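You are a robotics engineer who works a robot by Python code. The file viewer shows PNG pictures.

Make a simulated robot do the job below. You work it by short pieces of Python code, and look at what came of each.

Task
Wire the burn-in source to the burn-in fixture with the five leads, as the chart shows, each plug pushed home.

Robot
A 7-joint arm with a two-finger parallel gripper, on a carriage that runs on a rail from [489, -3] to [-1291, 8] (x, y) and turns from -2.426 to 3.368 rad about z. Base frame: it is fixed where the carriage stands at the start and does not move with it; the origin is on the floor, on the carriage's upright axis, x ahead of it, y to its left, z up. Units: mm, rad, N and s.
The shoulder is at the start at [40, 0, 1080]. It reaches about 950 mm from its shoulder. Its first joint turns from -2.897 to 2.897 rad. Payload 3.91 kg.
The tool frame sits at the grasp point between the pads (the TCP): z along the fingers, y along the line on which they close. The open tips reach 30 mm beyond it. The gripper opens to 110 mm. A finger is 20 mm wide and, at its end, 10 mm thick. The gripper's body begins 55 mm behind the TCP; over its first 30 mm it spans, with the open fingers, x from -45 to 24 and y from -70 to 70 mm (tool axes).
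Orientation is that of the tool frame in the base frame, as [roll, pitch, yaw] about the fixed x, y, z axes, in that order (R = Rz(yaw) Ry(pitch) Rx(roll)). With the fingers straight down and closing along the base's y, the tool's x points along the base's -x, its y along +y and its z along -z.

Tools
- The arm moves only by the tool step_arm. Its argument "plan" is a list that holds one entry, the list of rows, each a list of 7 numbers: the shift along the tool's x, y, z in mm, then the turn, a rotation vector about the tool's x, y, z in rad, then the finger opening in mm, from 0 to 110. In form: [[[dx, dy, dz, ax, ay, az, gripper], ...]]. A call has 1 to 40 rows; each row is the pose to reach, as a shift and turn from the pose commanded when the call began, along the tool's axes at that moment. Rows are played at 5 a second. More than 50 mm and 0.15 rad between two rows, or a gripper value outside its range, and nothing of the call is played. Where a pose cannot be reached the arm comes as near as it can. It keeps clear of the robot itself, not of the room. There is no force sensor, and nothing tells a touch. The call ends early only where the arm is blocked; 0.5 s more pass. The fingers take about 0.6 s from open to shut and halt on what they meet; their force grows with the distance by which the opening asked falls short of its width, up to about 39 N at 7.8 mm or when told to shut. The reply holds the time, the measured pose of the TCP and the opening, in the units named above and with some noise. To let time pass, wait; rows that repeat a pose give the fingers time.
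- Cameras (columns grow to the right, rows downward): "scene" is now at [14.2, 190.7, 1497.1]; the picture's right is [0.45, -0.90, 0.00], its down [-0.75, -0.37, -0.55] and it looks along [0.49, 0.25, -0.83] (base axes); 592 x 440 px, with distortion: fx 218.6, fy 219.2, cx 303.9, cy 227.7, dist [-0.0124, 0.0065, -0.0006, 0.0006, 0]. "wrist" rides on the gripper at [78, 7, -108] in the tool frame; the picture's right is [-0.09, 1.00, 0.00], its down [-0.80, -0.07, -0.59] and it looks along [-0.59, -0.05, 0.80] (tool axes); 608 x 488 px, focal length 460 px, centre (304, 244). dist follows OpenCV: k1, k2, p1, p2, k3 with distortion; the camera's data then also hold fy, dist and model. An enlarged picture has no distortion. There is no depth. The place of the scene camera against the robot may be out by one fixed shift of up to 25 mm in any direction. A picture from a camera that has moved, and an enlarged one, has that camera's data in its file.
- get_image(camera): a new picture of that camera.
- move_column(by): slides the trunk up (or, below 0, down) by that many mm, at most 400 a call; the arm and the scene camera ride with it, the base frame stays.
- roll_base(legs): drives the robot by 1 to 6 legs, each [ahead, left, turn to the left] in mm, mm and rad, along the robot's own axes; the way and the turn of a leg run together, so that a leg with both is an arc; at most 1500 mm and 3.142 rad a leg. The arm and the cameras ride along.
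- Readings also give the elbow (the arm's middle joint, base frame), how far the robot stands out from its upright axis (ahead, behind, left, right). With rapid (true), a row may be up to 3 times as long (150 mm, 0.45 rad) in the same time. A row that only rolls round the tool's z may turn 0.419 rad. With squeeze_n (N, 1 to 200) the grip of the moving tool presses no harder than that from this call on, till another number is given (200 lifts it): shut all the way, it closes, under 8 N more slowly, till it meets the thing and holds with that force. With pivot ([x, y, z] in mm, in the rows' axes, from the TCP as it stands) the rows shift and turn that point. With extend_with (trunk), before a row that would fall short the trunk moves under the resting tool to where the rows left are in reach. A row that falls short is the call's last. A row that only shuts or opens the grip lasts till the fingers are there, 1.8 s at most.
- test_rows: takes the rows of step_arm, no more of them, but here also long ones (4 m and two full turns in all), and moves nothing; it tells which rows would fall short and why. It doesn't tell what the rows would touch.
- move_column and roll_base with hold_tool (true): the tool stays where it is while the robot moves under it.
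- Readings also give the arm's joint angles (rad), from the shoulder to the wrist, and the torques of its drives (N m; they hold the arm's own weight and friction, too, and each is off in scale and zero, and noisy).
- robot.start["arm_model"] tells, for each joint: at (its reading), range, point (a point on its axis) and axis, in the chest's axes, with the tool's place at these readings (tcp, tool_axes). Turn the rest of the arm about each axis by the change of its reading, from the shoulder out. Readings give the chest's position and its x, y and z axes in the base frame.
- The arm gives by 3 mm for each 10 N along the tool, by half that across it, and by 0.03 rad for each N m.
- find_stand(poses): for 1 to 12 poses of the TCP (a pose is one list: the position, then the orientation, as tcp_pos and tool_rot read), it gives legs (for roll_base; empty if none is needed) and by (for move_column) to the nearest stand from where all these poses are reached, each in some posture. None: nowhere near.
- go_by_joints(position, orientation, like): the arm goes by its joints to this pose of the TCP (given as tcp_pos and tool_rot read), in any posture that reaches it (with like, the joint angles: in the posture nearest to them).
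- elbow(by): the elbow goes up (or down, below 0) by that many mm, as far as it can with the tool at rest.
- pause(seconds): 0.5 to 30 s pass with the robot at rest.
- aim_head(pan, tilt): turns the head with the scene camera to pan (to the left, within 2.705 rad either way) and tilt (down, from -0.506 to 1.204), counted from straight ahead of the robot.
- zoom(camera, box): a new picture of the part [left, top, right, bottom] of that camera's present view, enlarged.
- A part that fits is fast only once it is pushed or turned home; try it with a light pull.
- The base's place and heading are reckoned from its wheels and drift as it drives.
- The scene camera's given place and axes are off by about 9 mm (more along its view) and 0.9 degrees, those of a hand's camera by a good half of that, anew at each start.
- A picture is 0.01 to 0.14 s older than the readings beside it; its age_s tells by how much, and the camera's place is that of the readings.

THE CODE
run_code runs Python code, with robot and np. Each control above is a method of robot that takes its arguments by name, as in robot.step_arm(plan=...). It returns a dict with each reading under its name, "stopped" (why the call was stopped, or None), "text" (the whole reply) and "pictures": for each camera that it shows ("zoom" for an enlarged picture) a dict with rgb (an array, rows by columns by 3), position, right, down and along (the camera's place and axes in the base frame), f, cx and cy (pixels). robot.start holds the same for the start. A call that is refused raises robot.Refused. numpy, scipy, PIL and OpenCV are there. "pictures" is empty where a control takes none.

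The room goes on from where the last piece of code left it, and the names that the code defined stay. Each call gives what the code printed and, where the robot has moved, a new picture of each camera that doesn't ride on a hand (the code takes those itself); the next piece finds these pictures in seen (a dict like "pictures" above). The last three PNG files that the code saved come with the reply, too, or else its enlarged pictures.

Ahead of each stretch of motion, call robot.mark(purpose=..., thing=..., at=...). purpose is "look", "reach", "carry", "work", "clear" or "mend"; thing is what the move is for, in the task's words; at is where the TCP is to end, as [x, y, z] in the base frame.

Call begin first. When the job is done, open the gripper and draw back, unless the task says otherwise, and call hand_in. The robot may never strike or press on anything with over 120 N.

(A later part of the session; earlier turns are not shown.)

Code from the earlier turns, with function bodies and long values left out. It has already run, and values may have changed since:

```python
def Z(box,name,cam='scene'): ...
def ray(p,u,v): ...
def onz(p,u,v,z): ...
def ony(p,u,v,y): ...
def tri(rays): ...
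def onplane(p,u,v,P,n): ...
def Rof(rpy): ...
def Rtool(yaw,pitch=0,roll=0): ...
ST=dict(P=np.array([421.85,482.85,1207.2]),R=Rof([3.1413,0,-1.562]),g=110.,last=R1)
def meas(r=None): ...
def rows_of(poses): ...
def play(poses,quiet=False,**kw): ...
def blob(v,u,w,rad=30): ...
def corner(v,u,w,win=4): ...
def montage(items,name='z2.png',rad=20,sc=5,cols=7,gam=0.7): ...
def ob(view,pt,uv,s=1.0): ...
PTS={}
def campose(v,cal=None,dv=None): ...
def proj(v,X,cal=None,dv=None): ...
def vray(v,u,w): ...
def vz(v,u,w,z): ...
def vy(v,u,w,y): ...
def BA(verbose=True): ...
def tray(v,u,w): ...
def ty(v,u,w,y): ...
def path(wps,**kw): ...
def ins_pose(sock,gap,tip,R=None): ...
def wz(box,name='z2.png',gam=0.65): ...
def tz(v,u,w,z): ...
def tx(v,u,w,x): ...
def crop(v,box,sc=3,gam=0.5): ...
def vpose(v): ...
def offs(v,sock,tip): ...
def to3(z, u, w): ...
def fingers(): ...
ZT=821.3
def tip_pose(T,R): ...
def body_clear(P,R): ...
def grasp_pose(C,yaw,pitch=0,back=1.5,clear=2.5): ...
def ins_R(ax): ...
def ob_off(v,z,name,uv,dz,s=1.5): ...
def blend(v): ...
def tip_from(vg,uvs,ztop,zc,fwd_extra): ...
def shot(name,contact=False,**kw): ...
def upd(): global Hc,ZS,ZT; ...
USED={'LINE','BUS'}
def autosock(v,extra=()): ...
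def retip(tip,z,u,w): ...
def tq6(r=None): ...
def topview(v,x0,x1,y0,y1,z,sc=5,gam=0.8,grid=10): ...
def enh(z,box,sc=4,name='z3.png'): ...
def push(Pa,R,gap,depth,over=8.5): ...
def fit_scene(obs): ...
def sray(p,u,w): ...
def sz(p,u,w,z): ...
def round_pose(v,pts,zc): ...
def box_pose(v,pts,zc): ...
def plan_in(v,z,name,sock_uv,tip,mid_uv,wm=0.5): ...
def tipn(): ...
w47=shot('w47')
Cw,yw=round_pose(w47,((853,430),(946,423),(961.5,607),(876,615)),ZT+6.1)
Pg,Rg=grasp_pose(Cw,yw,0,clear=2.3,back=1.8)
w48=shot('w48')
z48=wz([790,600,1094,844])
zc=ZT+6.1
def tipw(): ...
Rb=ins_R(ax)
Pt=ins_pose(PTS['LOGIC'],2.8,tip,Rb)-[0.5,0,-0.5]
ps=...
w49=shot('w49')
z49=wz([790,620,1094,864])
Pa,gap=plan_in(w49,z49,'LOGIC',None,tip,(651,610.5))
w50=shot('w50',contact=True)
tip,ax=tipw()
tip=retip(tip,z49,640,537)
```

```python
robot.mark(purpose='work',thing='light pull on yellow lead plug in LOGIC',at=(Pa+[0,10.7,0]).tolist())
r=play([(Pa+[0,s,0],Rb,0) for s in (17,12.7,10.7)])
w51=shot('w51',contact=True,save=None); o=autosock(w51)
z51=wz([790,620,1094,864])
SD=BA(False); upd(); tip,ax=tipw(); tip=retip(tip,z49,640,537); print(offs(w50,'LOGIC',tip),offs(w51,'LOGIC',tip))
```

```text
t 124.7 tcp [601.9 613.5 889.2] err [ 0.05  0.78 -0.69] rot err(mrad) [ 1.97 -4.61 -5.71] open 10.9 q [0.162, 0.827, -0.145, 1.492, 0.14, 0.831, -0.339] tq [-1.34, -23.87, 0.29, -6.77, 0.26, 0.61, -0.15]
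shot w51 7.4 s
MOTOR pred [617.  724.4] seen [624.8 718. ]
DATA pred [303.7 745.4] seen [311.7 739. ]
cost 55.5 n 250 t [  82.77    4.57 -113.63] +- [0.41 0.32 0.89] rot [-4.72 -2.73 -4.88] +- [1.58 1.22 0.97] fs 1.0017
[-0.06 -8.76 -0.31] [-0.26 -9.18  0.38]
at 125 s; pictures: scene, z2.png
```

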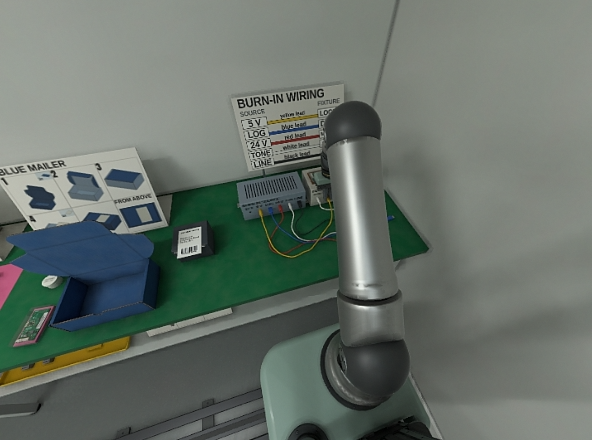

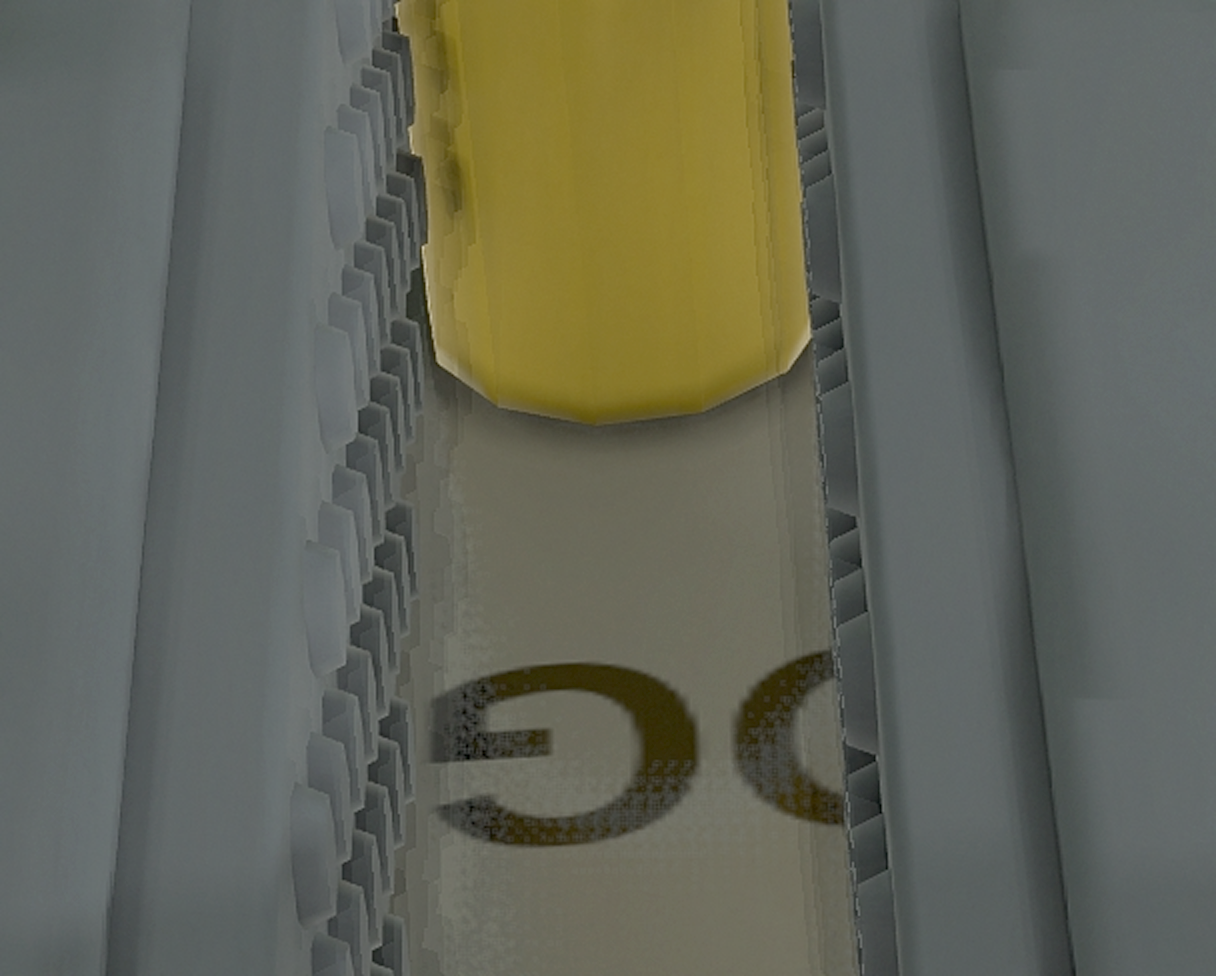

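```python
USED.add('LOGIC')
robot.mark(purpose='clear',thing='yellow lead plug in LOGIC',at=(Pa+[0,5,35]).tolist())
r=play([(Pa+[0,12.4,0],Rb,23),(Pa+[0,12.4,0],Rb,23)],quiet=True)
Pg,Rg=grasp_pose([696.3,423.4],-2.2,0,clear=2.3,back=1.8)
robot.mark(purpose='reach',thing='red lead, fixture-end plug',at=Pg.tolist())
ps=path([(Pa+[1,3,32],Rb,23),([650,520,938],Rtool(48),28),([685,442,905],Rtool(8),28),(Pg+[-1,1,26],Rg,28)],step=32)
print(len(ps),robot.test_rows(plan=[rows_of(ps+[(Pg,Rg,28)])])['text'])
r=play(ps)
w52=shot('w52')
```

```text
16 every row is in reach
t 129.0 tcp [693.1 423.3 879. ] err [ 0.21 -0.99  0.67] rot err(mrad) [-0.63 -0.98 -0.2 ] open 27.9 q [0.164, 0.639, -0.48, 2.037, 0.518, 0.586, 0.611] tq [0.21, -17.51, -2.59, -5.85, 0.05, -0.12, -0.05]
shot w52 7.3 s
at 129 s; pictures: scene, z1.png
```

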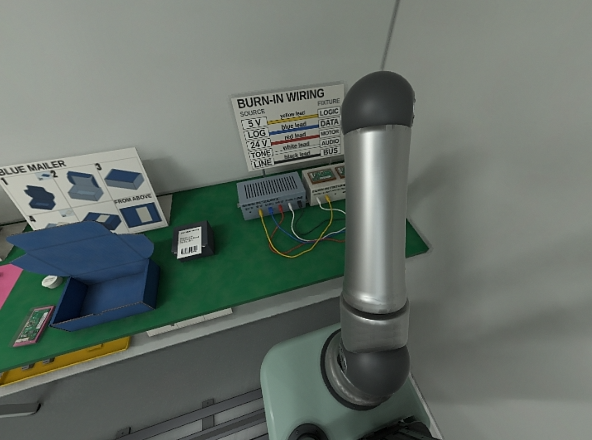

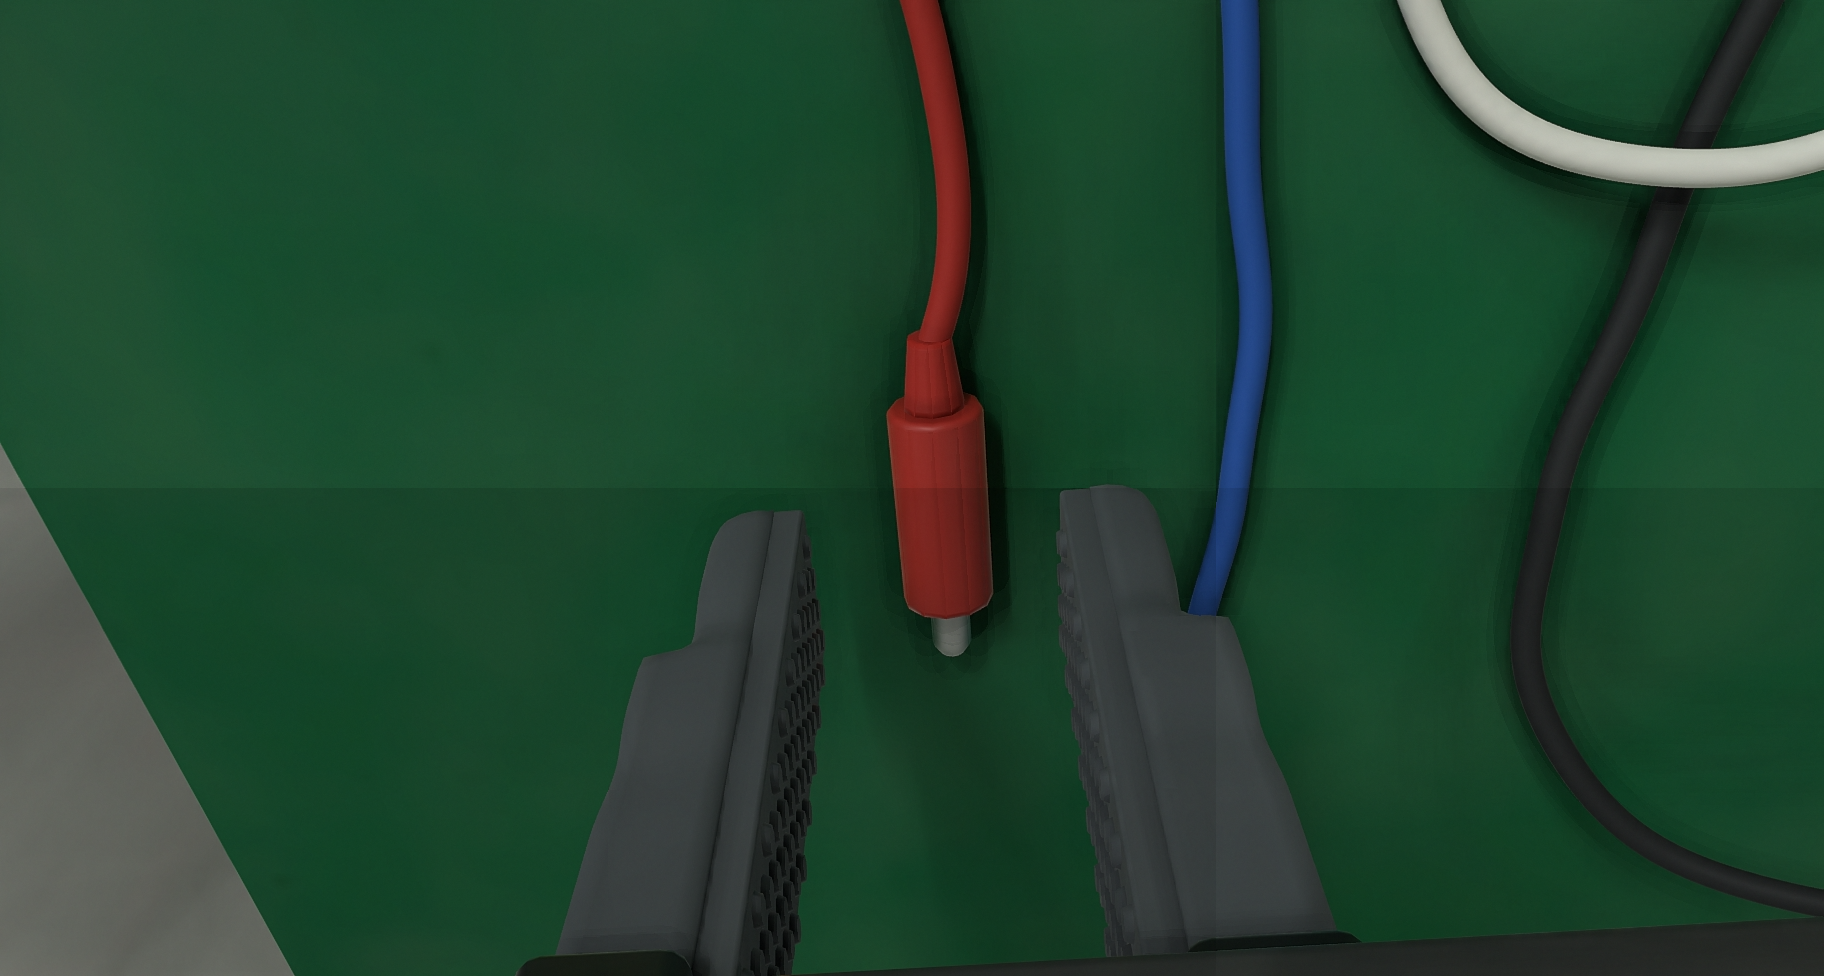

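```python
Cw,yw=round_pose(w52,((887.5,414),(983,408),(993,596),(904.5,601)),ZT+6.1)
Pg,Rg=grasp_pose(Cw,yw,0,clear=2.3,back=2.3); print(Pg)
robot.mark(purpose='reach',thing='red lead, fixture-end plug',at=Pg.tolist())
r=play(path([(Pg+[0,0,10],Rg,28),(Pg,Rg,28)],step=15)+[(Pg,Rg,0)])
w53=shot('w53'); z53=wz([790,600,1094,844])
```

```text
centre [696.53 424.15 826.63] yaw -2.6 len 27.8 dia 12.1 12.3
[693.63 424.09 852.33]
t 130.6 tcp [693.6 422.8 851.2] err [-0.03 -1.29 -1.13] rot err(mrad) [-1.69 -1.92 -2.7 ] open 10.7 q [0.199, 0.695, -0.438, 2.032, 0.56, 0.534, 0.585] tq [0.42, -18.83, -2.7, -5.32, 0.01, -0.12, -0.12]
shot w53 7.9 s
at 131 s; pictures: scene, z1.png, z2.png
```

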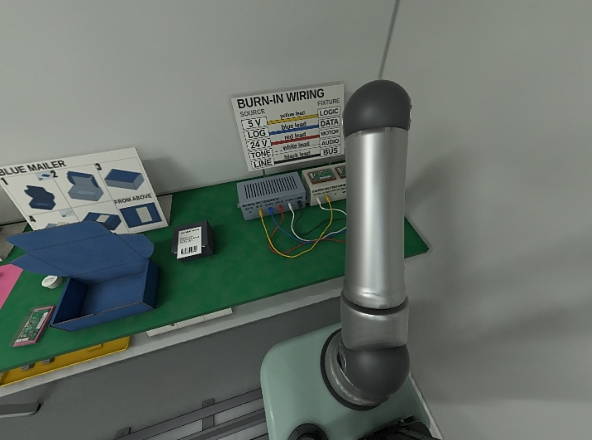

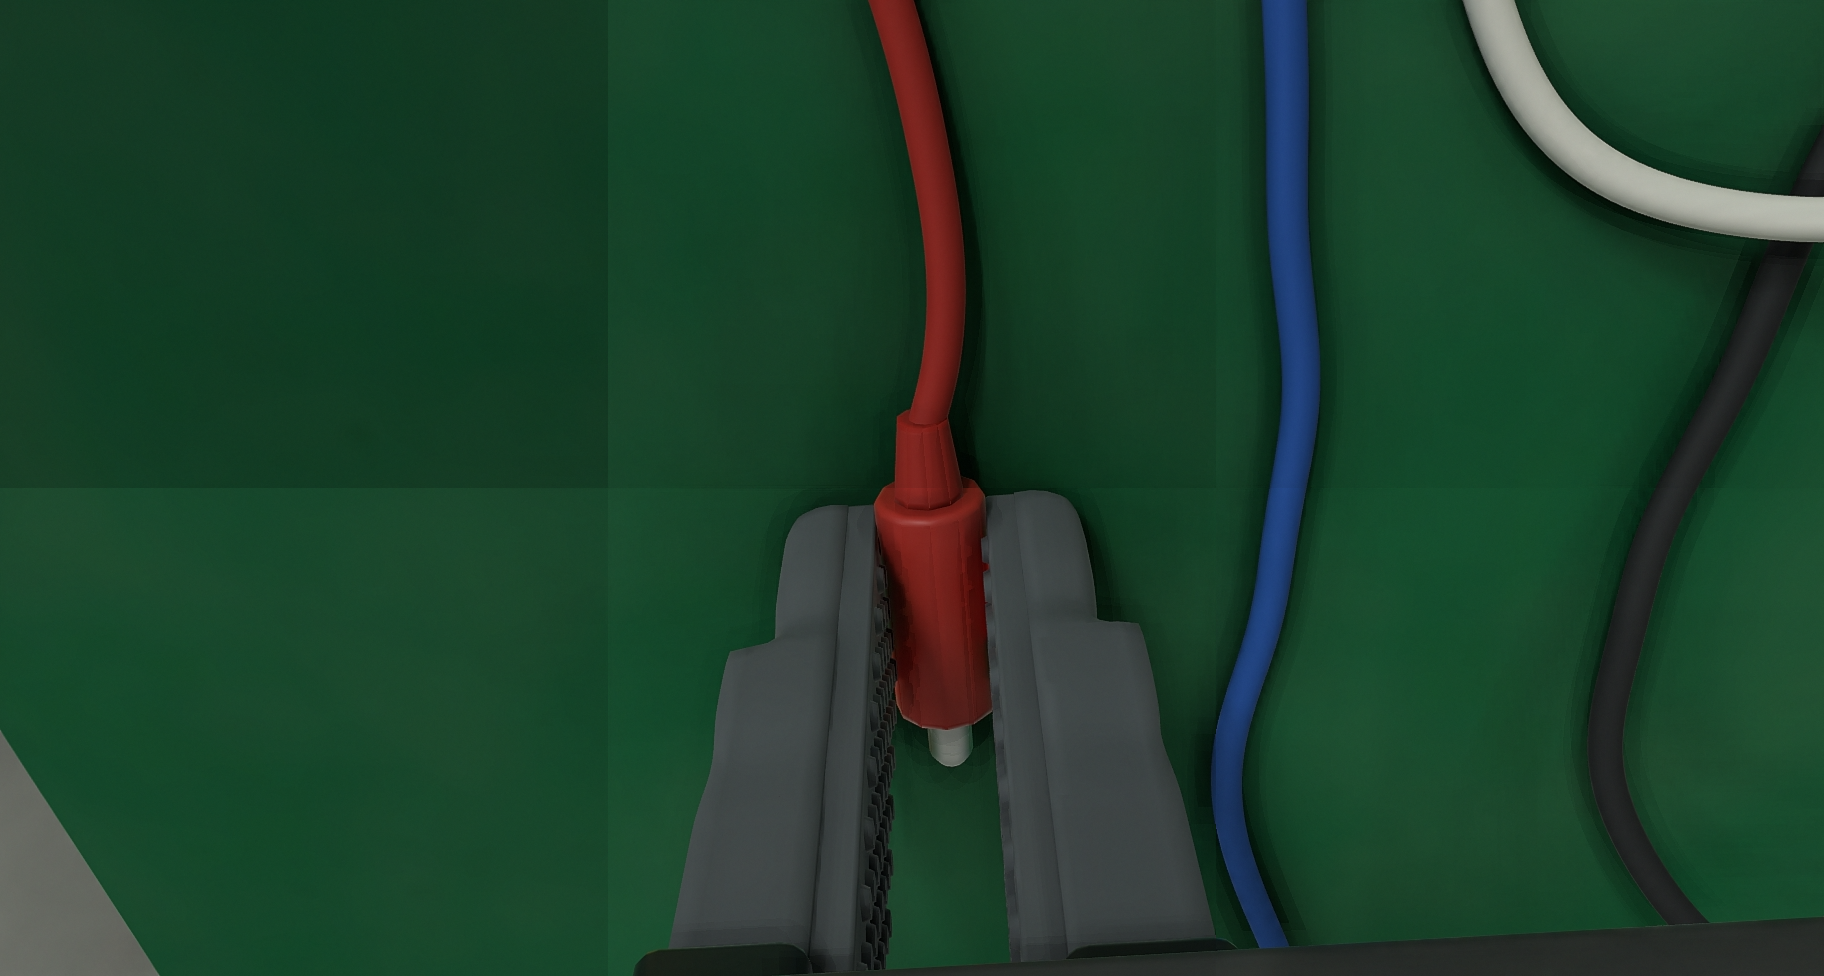

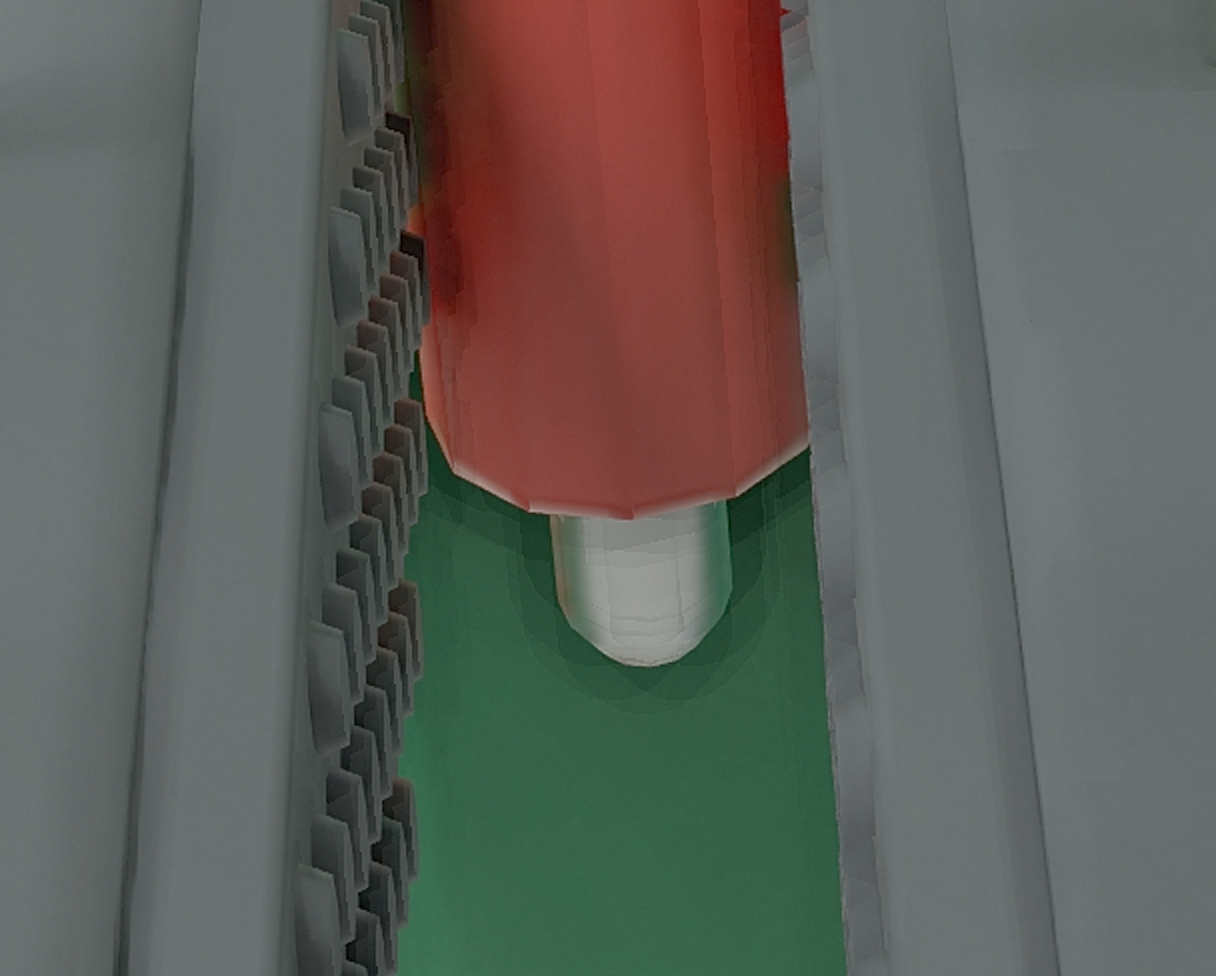

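```python
def tipw(): return tip_from(w53,[to3(z53,646,634)],ZT+6.4,ZT+6.4,0)
tip,ax=tipw(); Rb=ins_R(ax); print(tip,ax)
Pt=ins_pose(PTS['MOTOR'],2.8,tip,Rb)-[1.0,-0.5,0.1]; print(Pt)
robot.mark(purpose='carry',thing='red lead plug to fixture MOTOR',at=(Pt+[0,12,0]).tolist())
ps=path([(ST['P']+[-3,8,30],Rtool(4),0),([672,490,926],Rtool(48),0),([648,565,922],Rtool(85),0),(Pt+[1,-8,5],Rb,0),(Pt,Rb,0)],step=26)
print(len(ps),min(body_clear(P,R)[0] for P,R,g in ps),robot.test_rows(plan=[rows_of(ps)])['text'])
r=play(ps)
w54=shot('w54'); o=autosock(w54)
z54=wz([790,620,1094,864])
```

```text
[-24.29  -0.26  24.7 ] [-1.  0.  0.]
[641.77 601.36 890.09]
16 29.2 every row is in reach
t 134.2 tcp [642.2 600.5 890.1] err [ 0.43 -0.86  0.01] rot err(mrad) [-1.99  2.6  -2.71] open 10.7 q [0.244, 0.826, -0.126, 1.494, 0.131, 0.831, -0.405] tq [0.6, -24.62, -1.01, -7.71, -0.01, -0.16, -0.13]
shot w54 7.6 s
DATA pred [639.8 798. ] seen [632.  796.3]
MIC pred [338. 818.] seen [330.8 816.7]
at 134 s; pictures: scene, z1.png, z2.png
```

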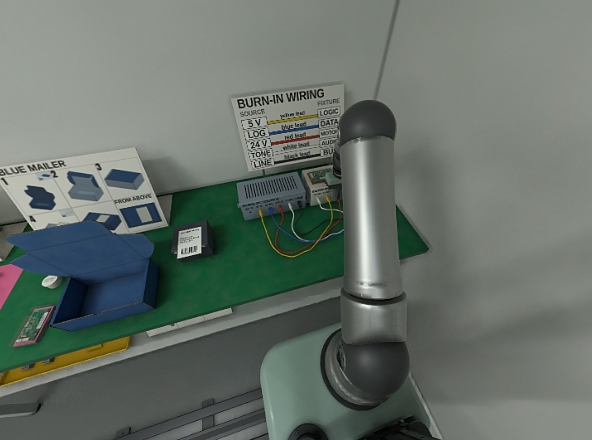

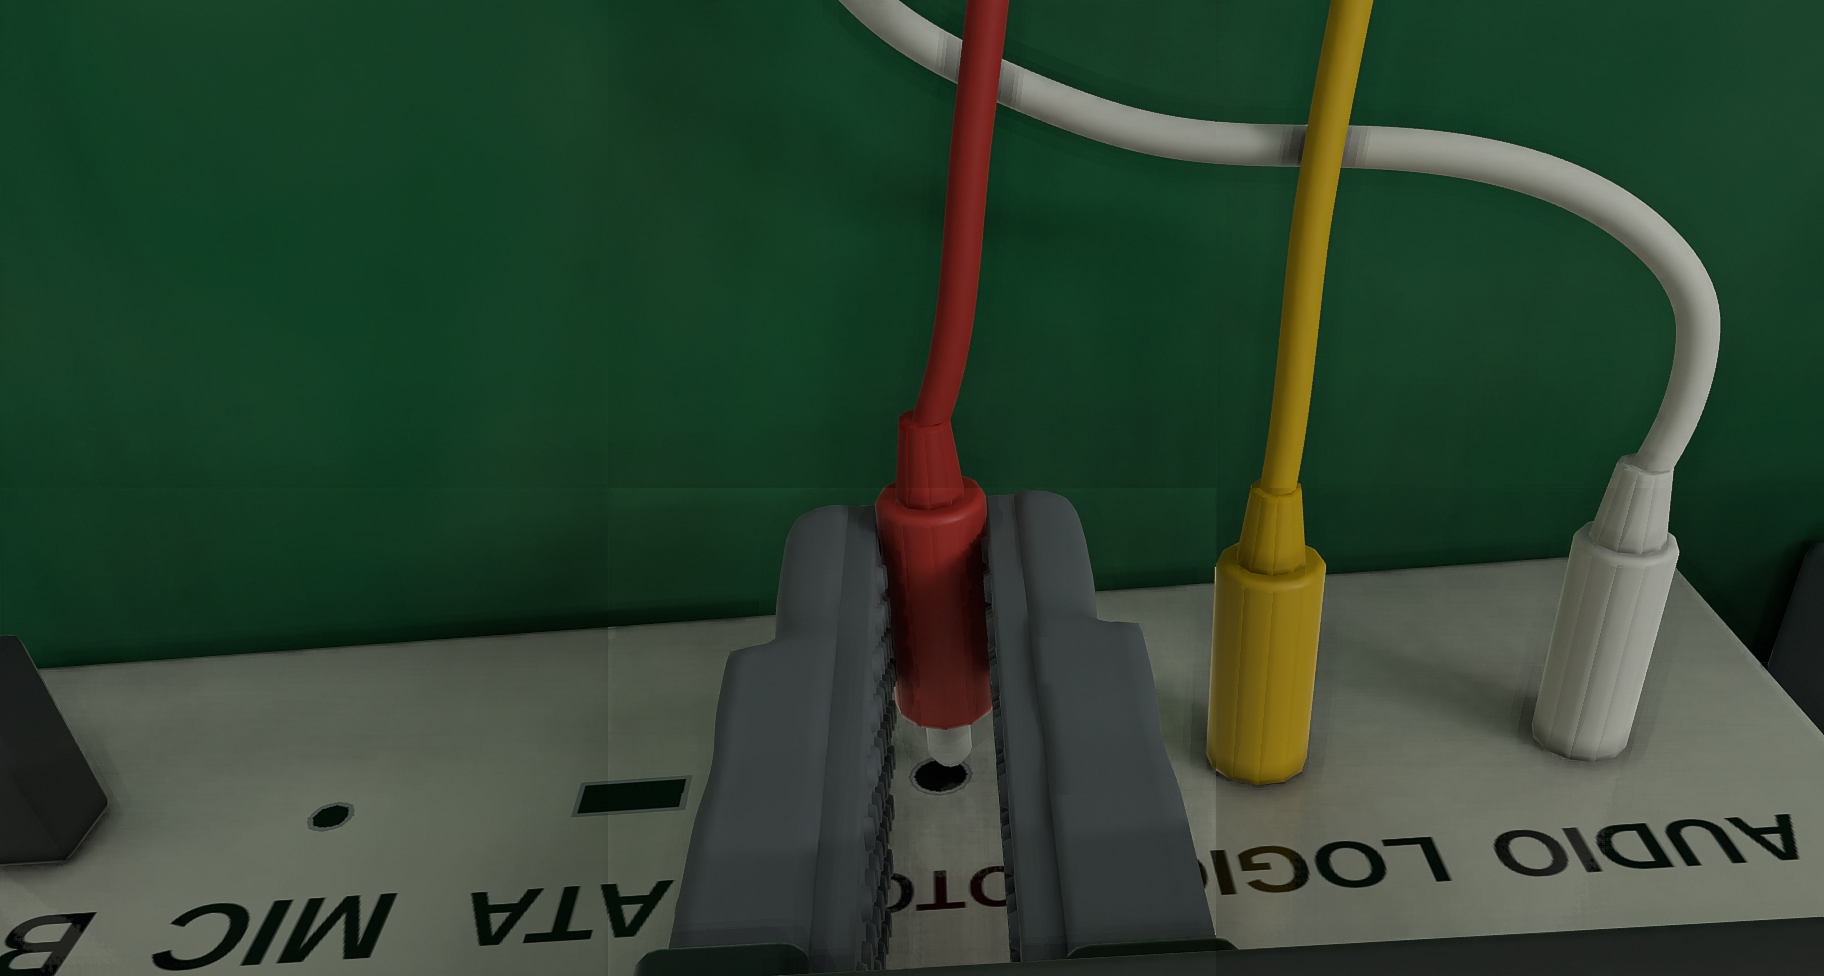

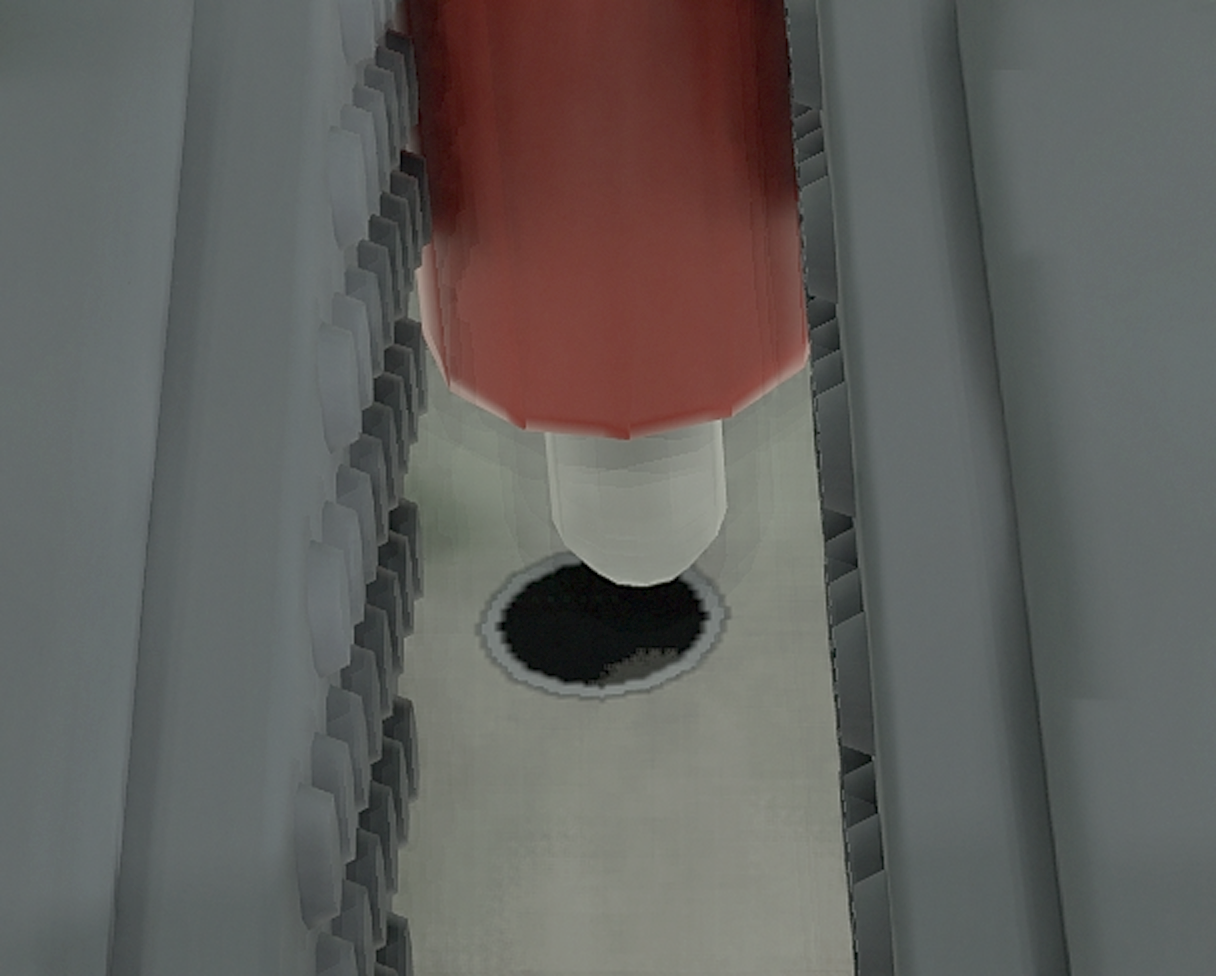

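```python
ob('w54','MOTOR',to3(z54,603.5,622.5)); SD=BA(False); upd()
tip,ax=tipw(); tip=retip(tip,z54,640,554)
Pa,gap=plan_in(w54,z54,'MOTOR',None,tip,(648,617))
robot.mark(purpose='work',thing='red lead plug into fixture MOTOR',at=(Pa+[0,gap+9,0]).tolist())
ok=push(Pa,Rb,gap,8.8,over=9.5)
w55=shot('w55',contact=True); o=autosock(w55)
z55=wz([790,620,1094,864])
SD=BA(False); upd(); tip,ax=tipw(); tip=retip(tip,z54,640,554); print(offs(w55,'MOTOR',tip))
```

```text
cost 57.6 n 256 t [  82.74    4.58 -113.67] +- [0.41 0.32 0.86] rot [-4.72 -2.86 -4.8 ] +- [1.58 1.21 0.94] fs 1.0016
fit [1.32 2.45 0.31] mirror [1.39 0.   0.17] -> dz 0.09 gap 2.62
t 135.2 tcp [642.7 604.9 890. ] err [-0.43 -2.58 -0.18] rot err(mrad) [-2.98  3.61 -2.71] open 10.7 q [0.246, 0.838, -0.126, 1.471, 0.131, 0.845, -0.405] tq [0.66, -23.86, -1.24, -9.35, -0.07, -0.77, -0.05]
t 136.3 tcp [642.7 614.4 890.8] err [-0.43 -7.88  0.62] rot err(mrad) [-19.     0.68  -1.72] open 10.7 q [0.236, 0.867, -0.133, 1.414, 0.122, 0.887, -0.389] tq [-1.88, -25.72, 1.09, -16.12, 0.76, -5.05, -0.07]
dtq -4.89
shot w55 6.8 s
DATA pred [622.8 712.2] seen [624.3 718.5]
MIC pred [309.  733.4] seen [310.7 739.5]
cost 58.8 n 260 t [  82.78    4.59 -113.37] +- [0.4  0.32 0.84] rot [-4.77 -2.65 -5.09] +- [1.58 1.2  0.92] fs 1.0016
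[-0.18 -9.6   0.14]
at 136 s; pictures: scene, z1.png, z2.png
```

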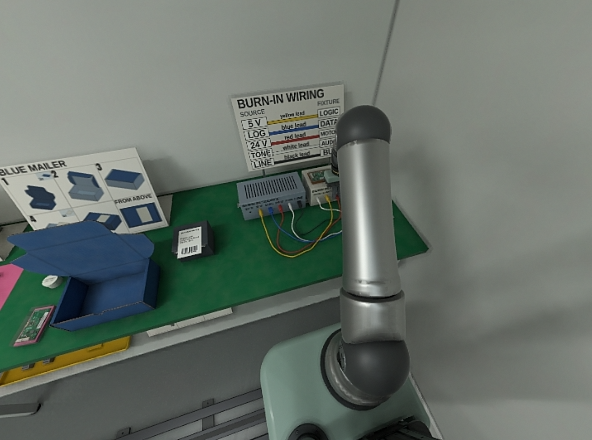

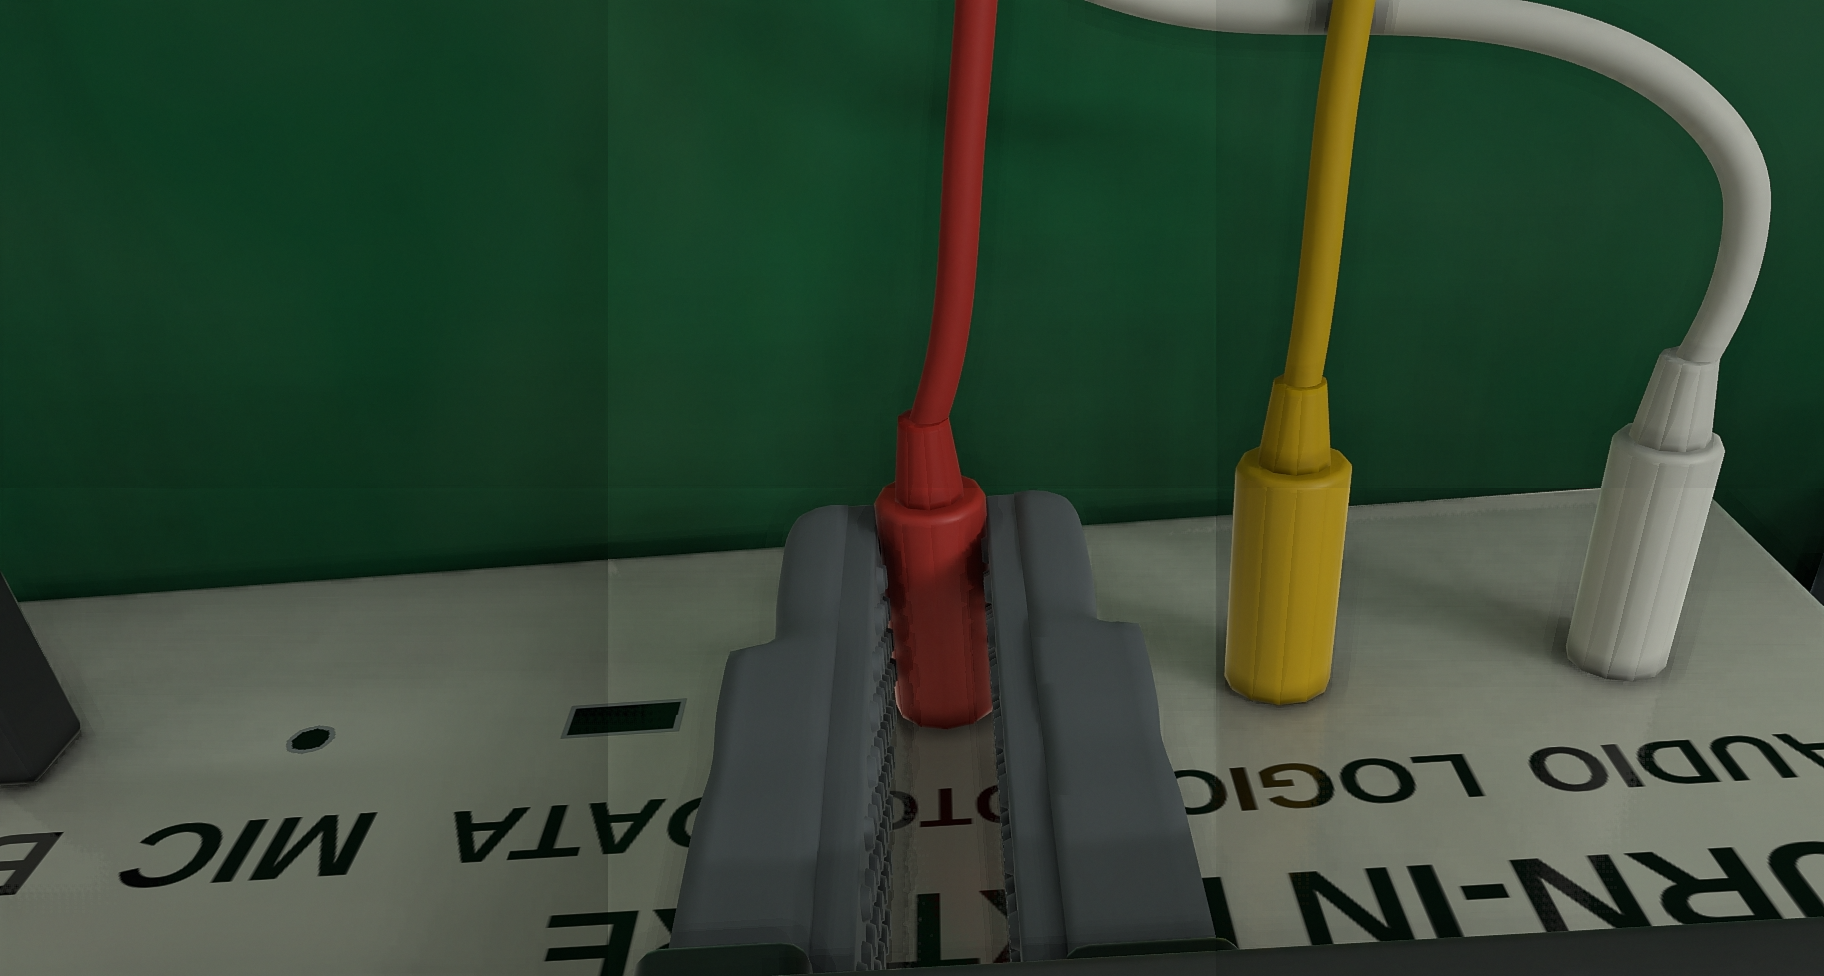

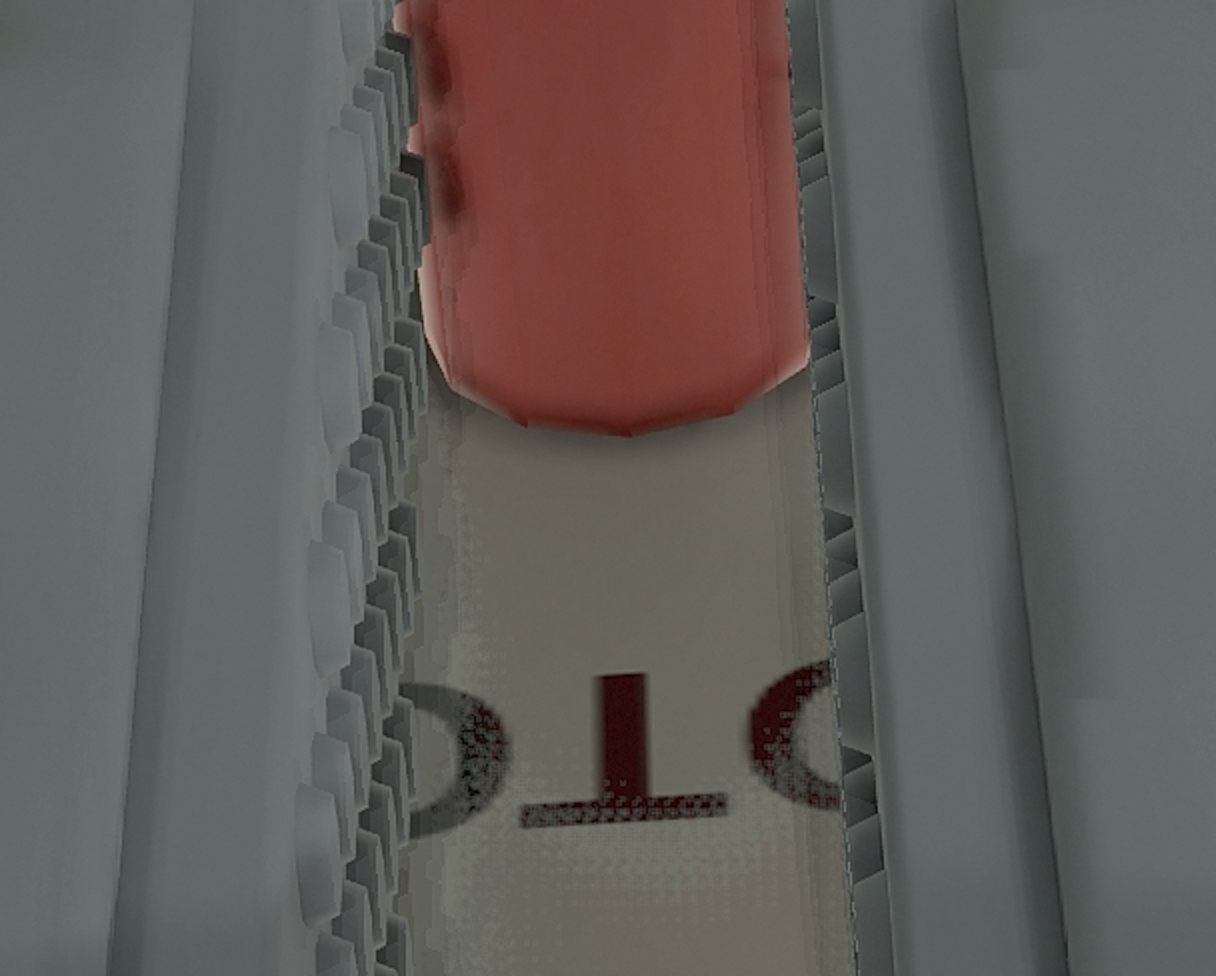

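```python
robot.mark(purpose='work',thing='light pull on red lead plug in MOTOR',at=(Pa+[0,11.1,0]).tolist())
r=play([(Pa+[0,s,0],Rb,0) for s in (22,17.5,13.1,11.1)])
w56=shot('w56',contact=True,save=None); o=autosock(w56)
z56=wz([790,620,1094,864])
SD=BA(False); upd(); tip,ax=tipw(); tip=retip(tip,z54,640,554); print(offs(w55,'MOTOR',tip),offs(w56,'MOTOR',tip))
s56=Z([350,180,430,245],'z3.png')
```

```text
t 137.3 tcp [642.6 614.  890.3] err [-0.53  1.54  0.12] rot err(mrad) [-0.02 -5.59 -1.72] open 10.7 q [0.237, 0.852, -0.129, 1.443, 0.124, 0.852, -0.393] tq [0.31, -24.19, -0.59, -6.93, -0.02, 0.44, -0.16]
shot w56 8.2 s
DATA pred [623.3 712.4] seen [623.9 718.7]
MIC pred [310.2 732.5] seen [310.3 739.1]
cost 60.1 n 264 t [  82.79    4.59 -113.13] +- [0.4  0.31 0.83] rot [-4.82 -2.44 -5.34] +- [1.58 1.19 0.91] fs 1.0016
[-0.17 -9.57  0.09] [-0.16 -9.65  0.33]
at 137 s; pictures: scene, z2.png, z3.png
```

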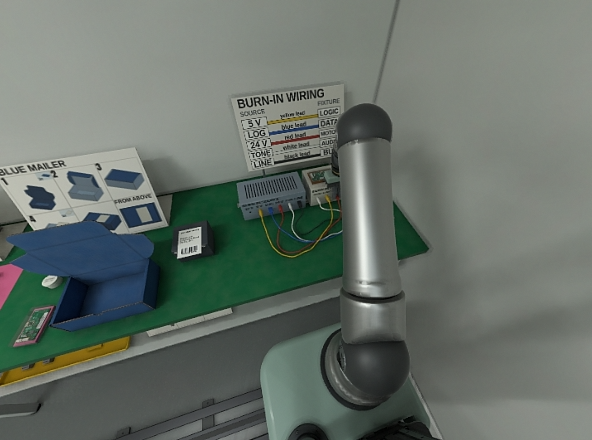

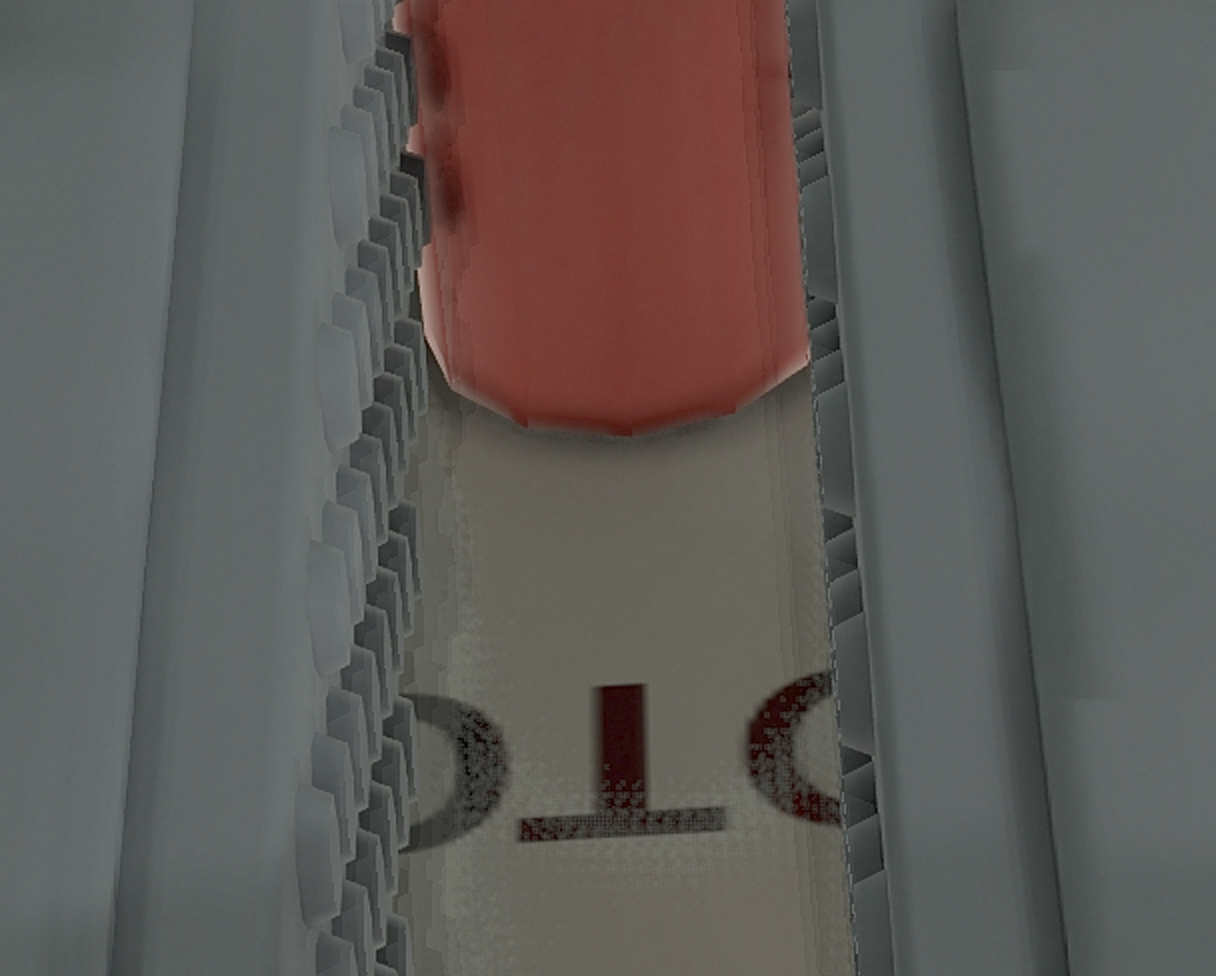

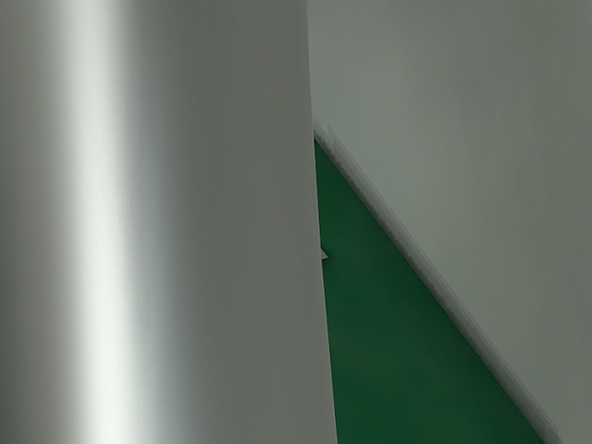

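```python
USED.add('MOTOR')
robot.mark(purpose='clear',thing='red lead plug in MOTOR',at=(Pa+[0,5,35]).tolist())
r=play([(Pa+[0,12.7,0],Rb,23),(Pa+[0,12.7,0],Rb,23)],quiet=True)
Pg,Rg=grasp_pose([820.5,470],3.4,6,clear=1.8,back=2.0)
robot.mark(purpose='reach',thing='blue lead, fixture-end plug',at=Pg.tolist())
ps=path([(Pa+[1,3,32],Rb,23),([720,545,938],Rtool(48,3),32),([790,484,907],Rtool(11,6),32),(Pg+[-2,1,26],Rg,32)],step=32)
print(len(ps),max(body_clear(P,R)[1] for P,R,g in ps+[(Pg,Rg,32)]),robot.test_rows(plan=[rows_of(ps+[(Pg,Rg,32)])])['text'])
r=play(ps)
w57=shot('w57')
```

```text
15 857.9 every row is in reach
t 141.3 tcp [812.9 468.8 877.2] err [ 0.06 -1.66 -0.92] rot err(mrad) [-4.85  4.44  1.78] open 31.8 q [0.305, 0.82, -0.51, 1.689, 0.461, 0.684, 0.501] tq [0.08, -22.35, -3.55, -6.53, -0.06, -0.29, -0.15]
shot w57 7.3 s
at 141 s; pictures: scene, z1.png
```

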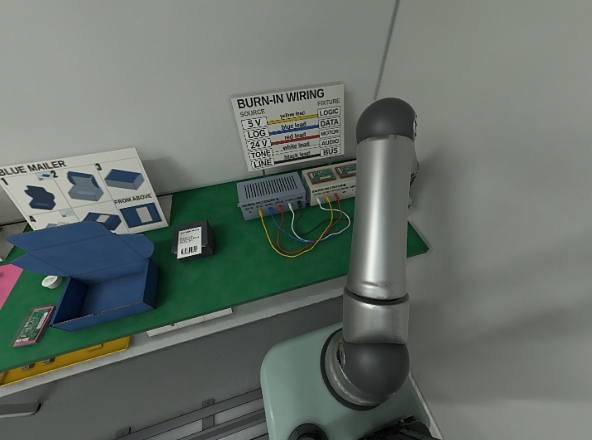

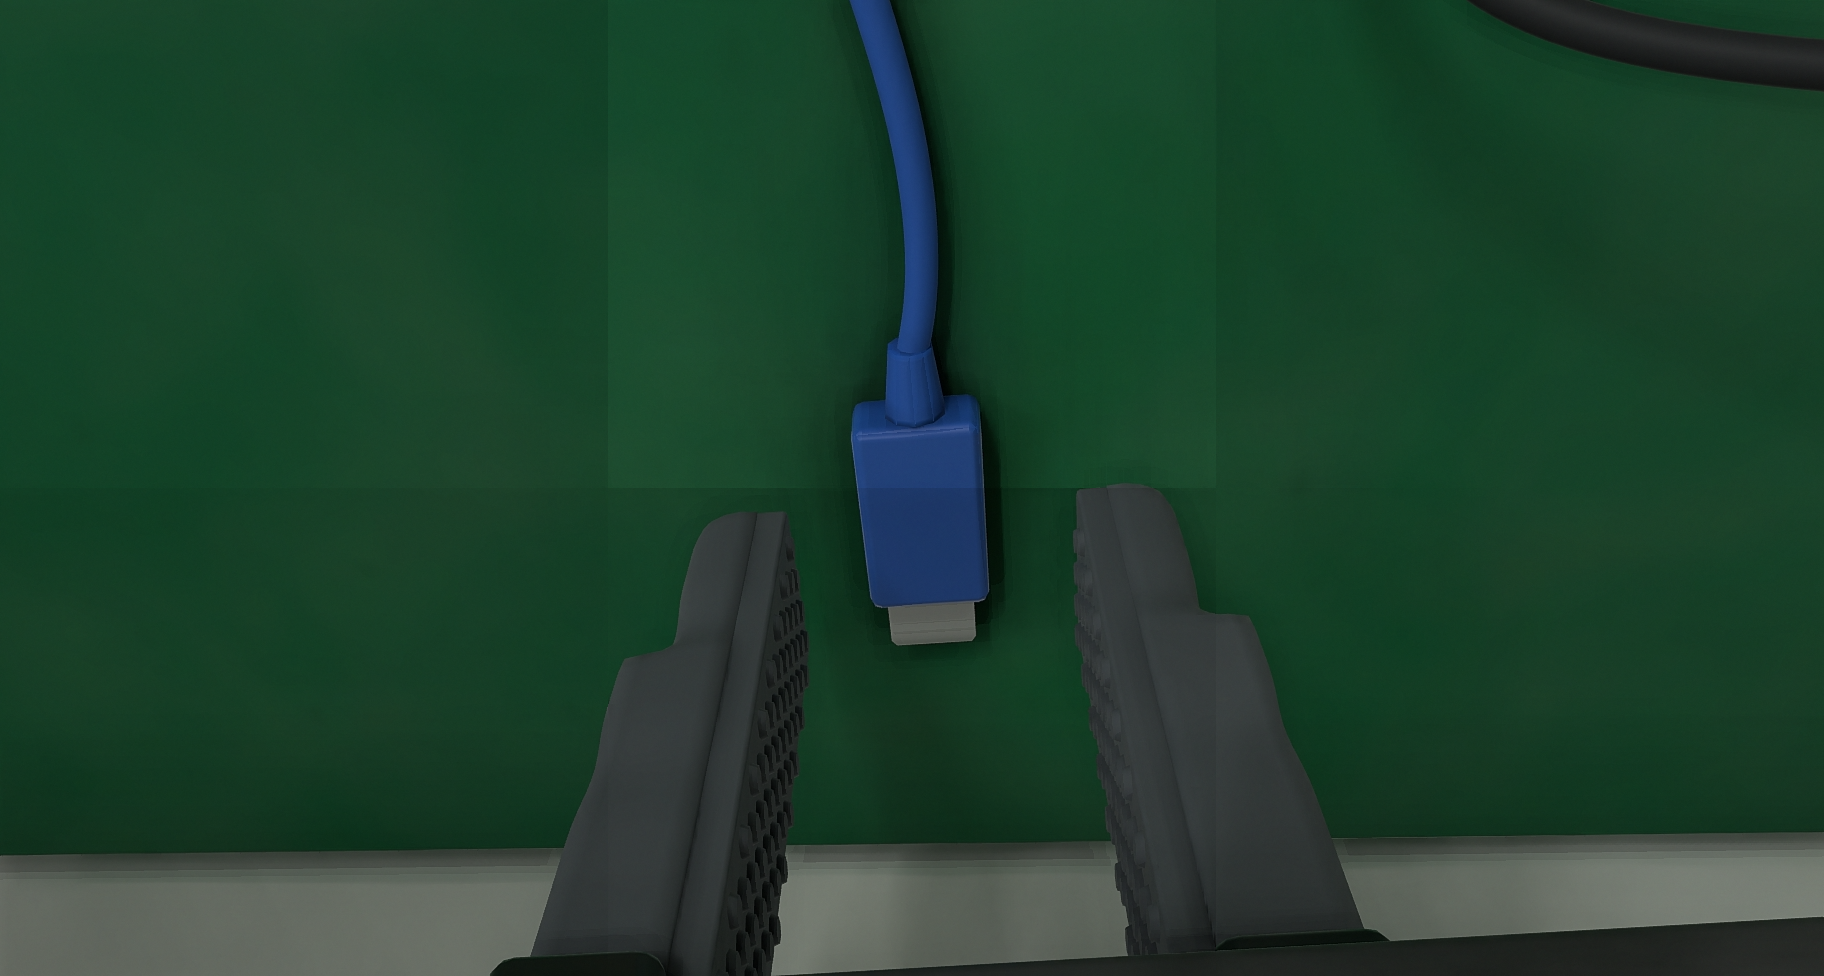

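```python
Cw,yw=box_pose(w57,((852,435),(980,425),(988,597),(871,604)),ZT+8.6)
Pg,Rg=grasp_pose(Cw,yw,6,clear=2.0,back=2.0); print(Pg,body_clear(Pg,Rg))
robot.mark(purpose='reach',thing='blue lead, fixture-end plug',at=Pg.tolist())
r=play(path([(Pg+[0,0,10],Rg,32),(Pg,Rg,32)],step=15)+[(Pg,Rg,0)])
w58=shot('w58'); z58=wz([790,600,1094,844])
```

```text
centre [821.25 467.98 828.65] yaw 2.8 len 26.6 w 16.0 16.2
[815.59 467.5  852.32] (np.float64(92.4), np.float64(858.0))
t 142.9 tcp [816.8 467.4 851.6] err [ 1.21 -0.1  -0.72] rot err(mrad) [ 1.5   1.79 -2.03] open 15.2 q [0.332, 0.862, -0.483, 1.689, 0.487, 0.637, 0.49] tq [0.32, -21.85, -3.88, -6.83, -0.1, -0.13, -0.07]
shot w58 8.2 s
at 143 s; pictures: scene, z1.png, z2.png
```

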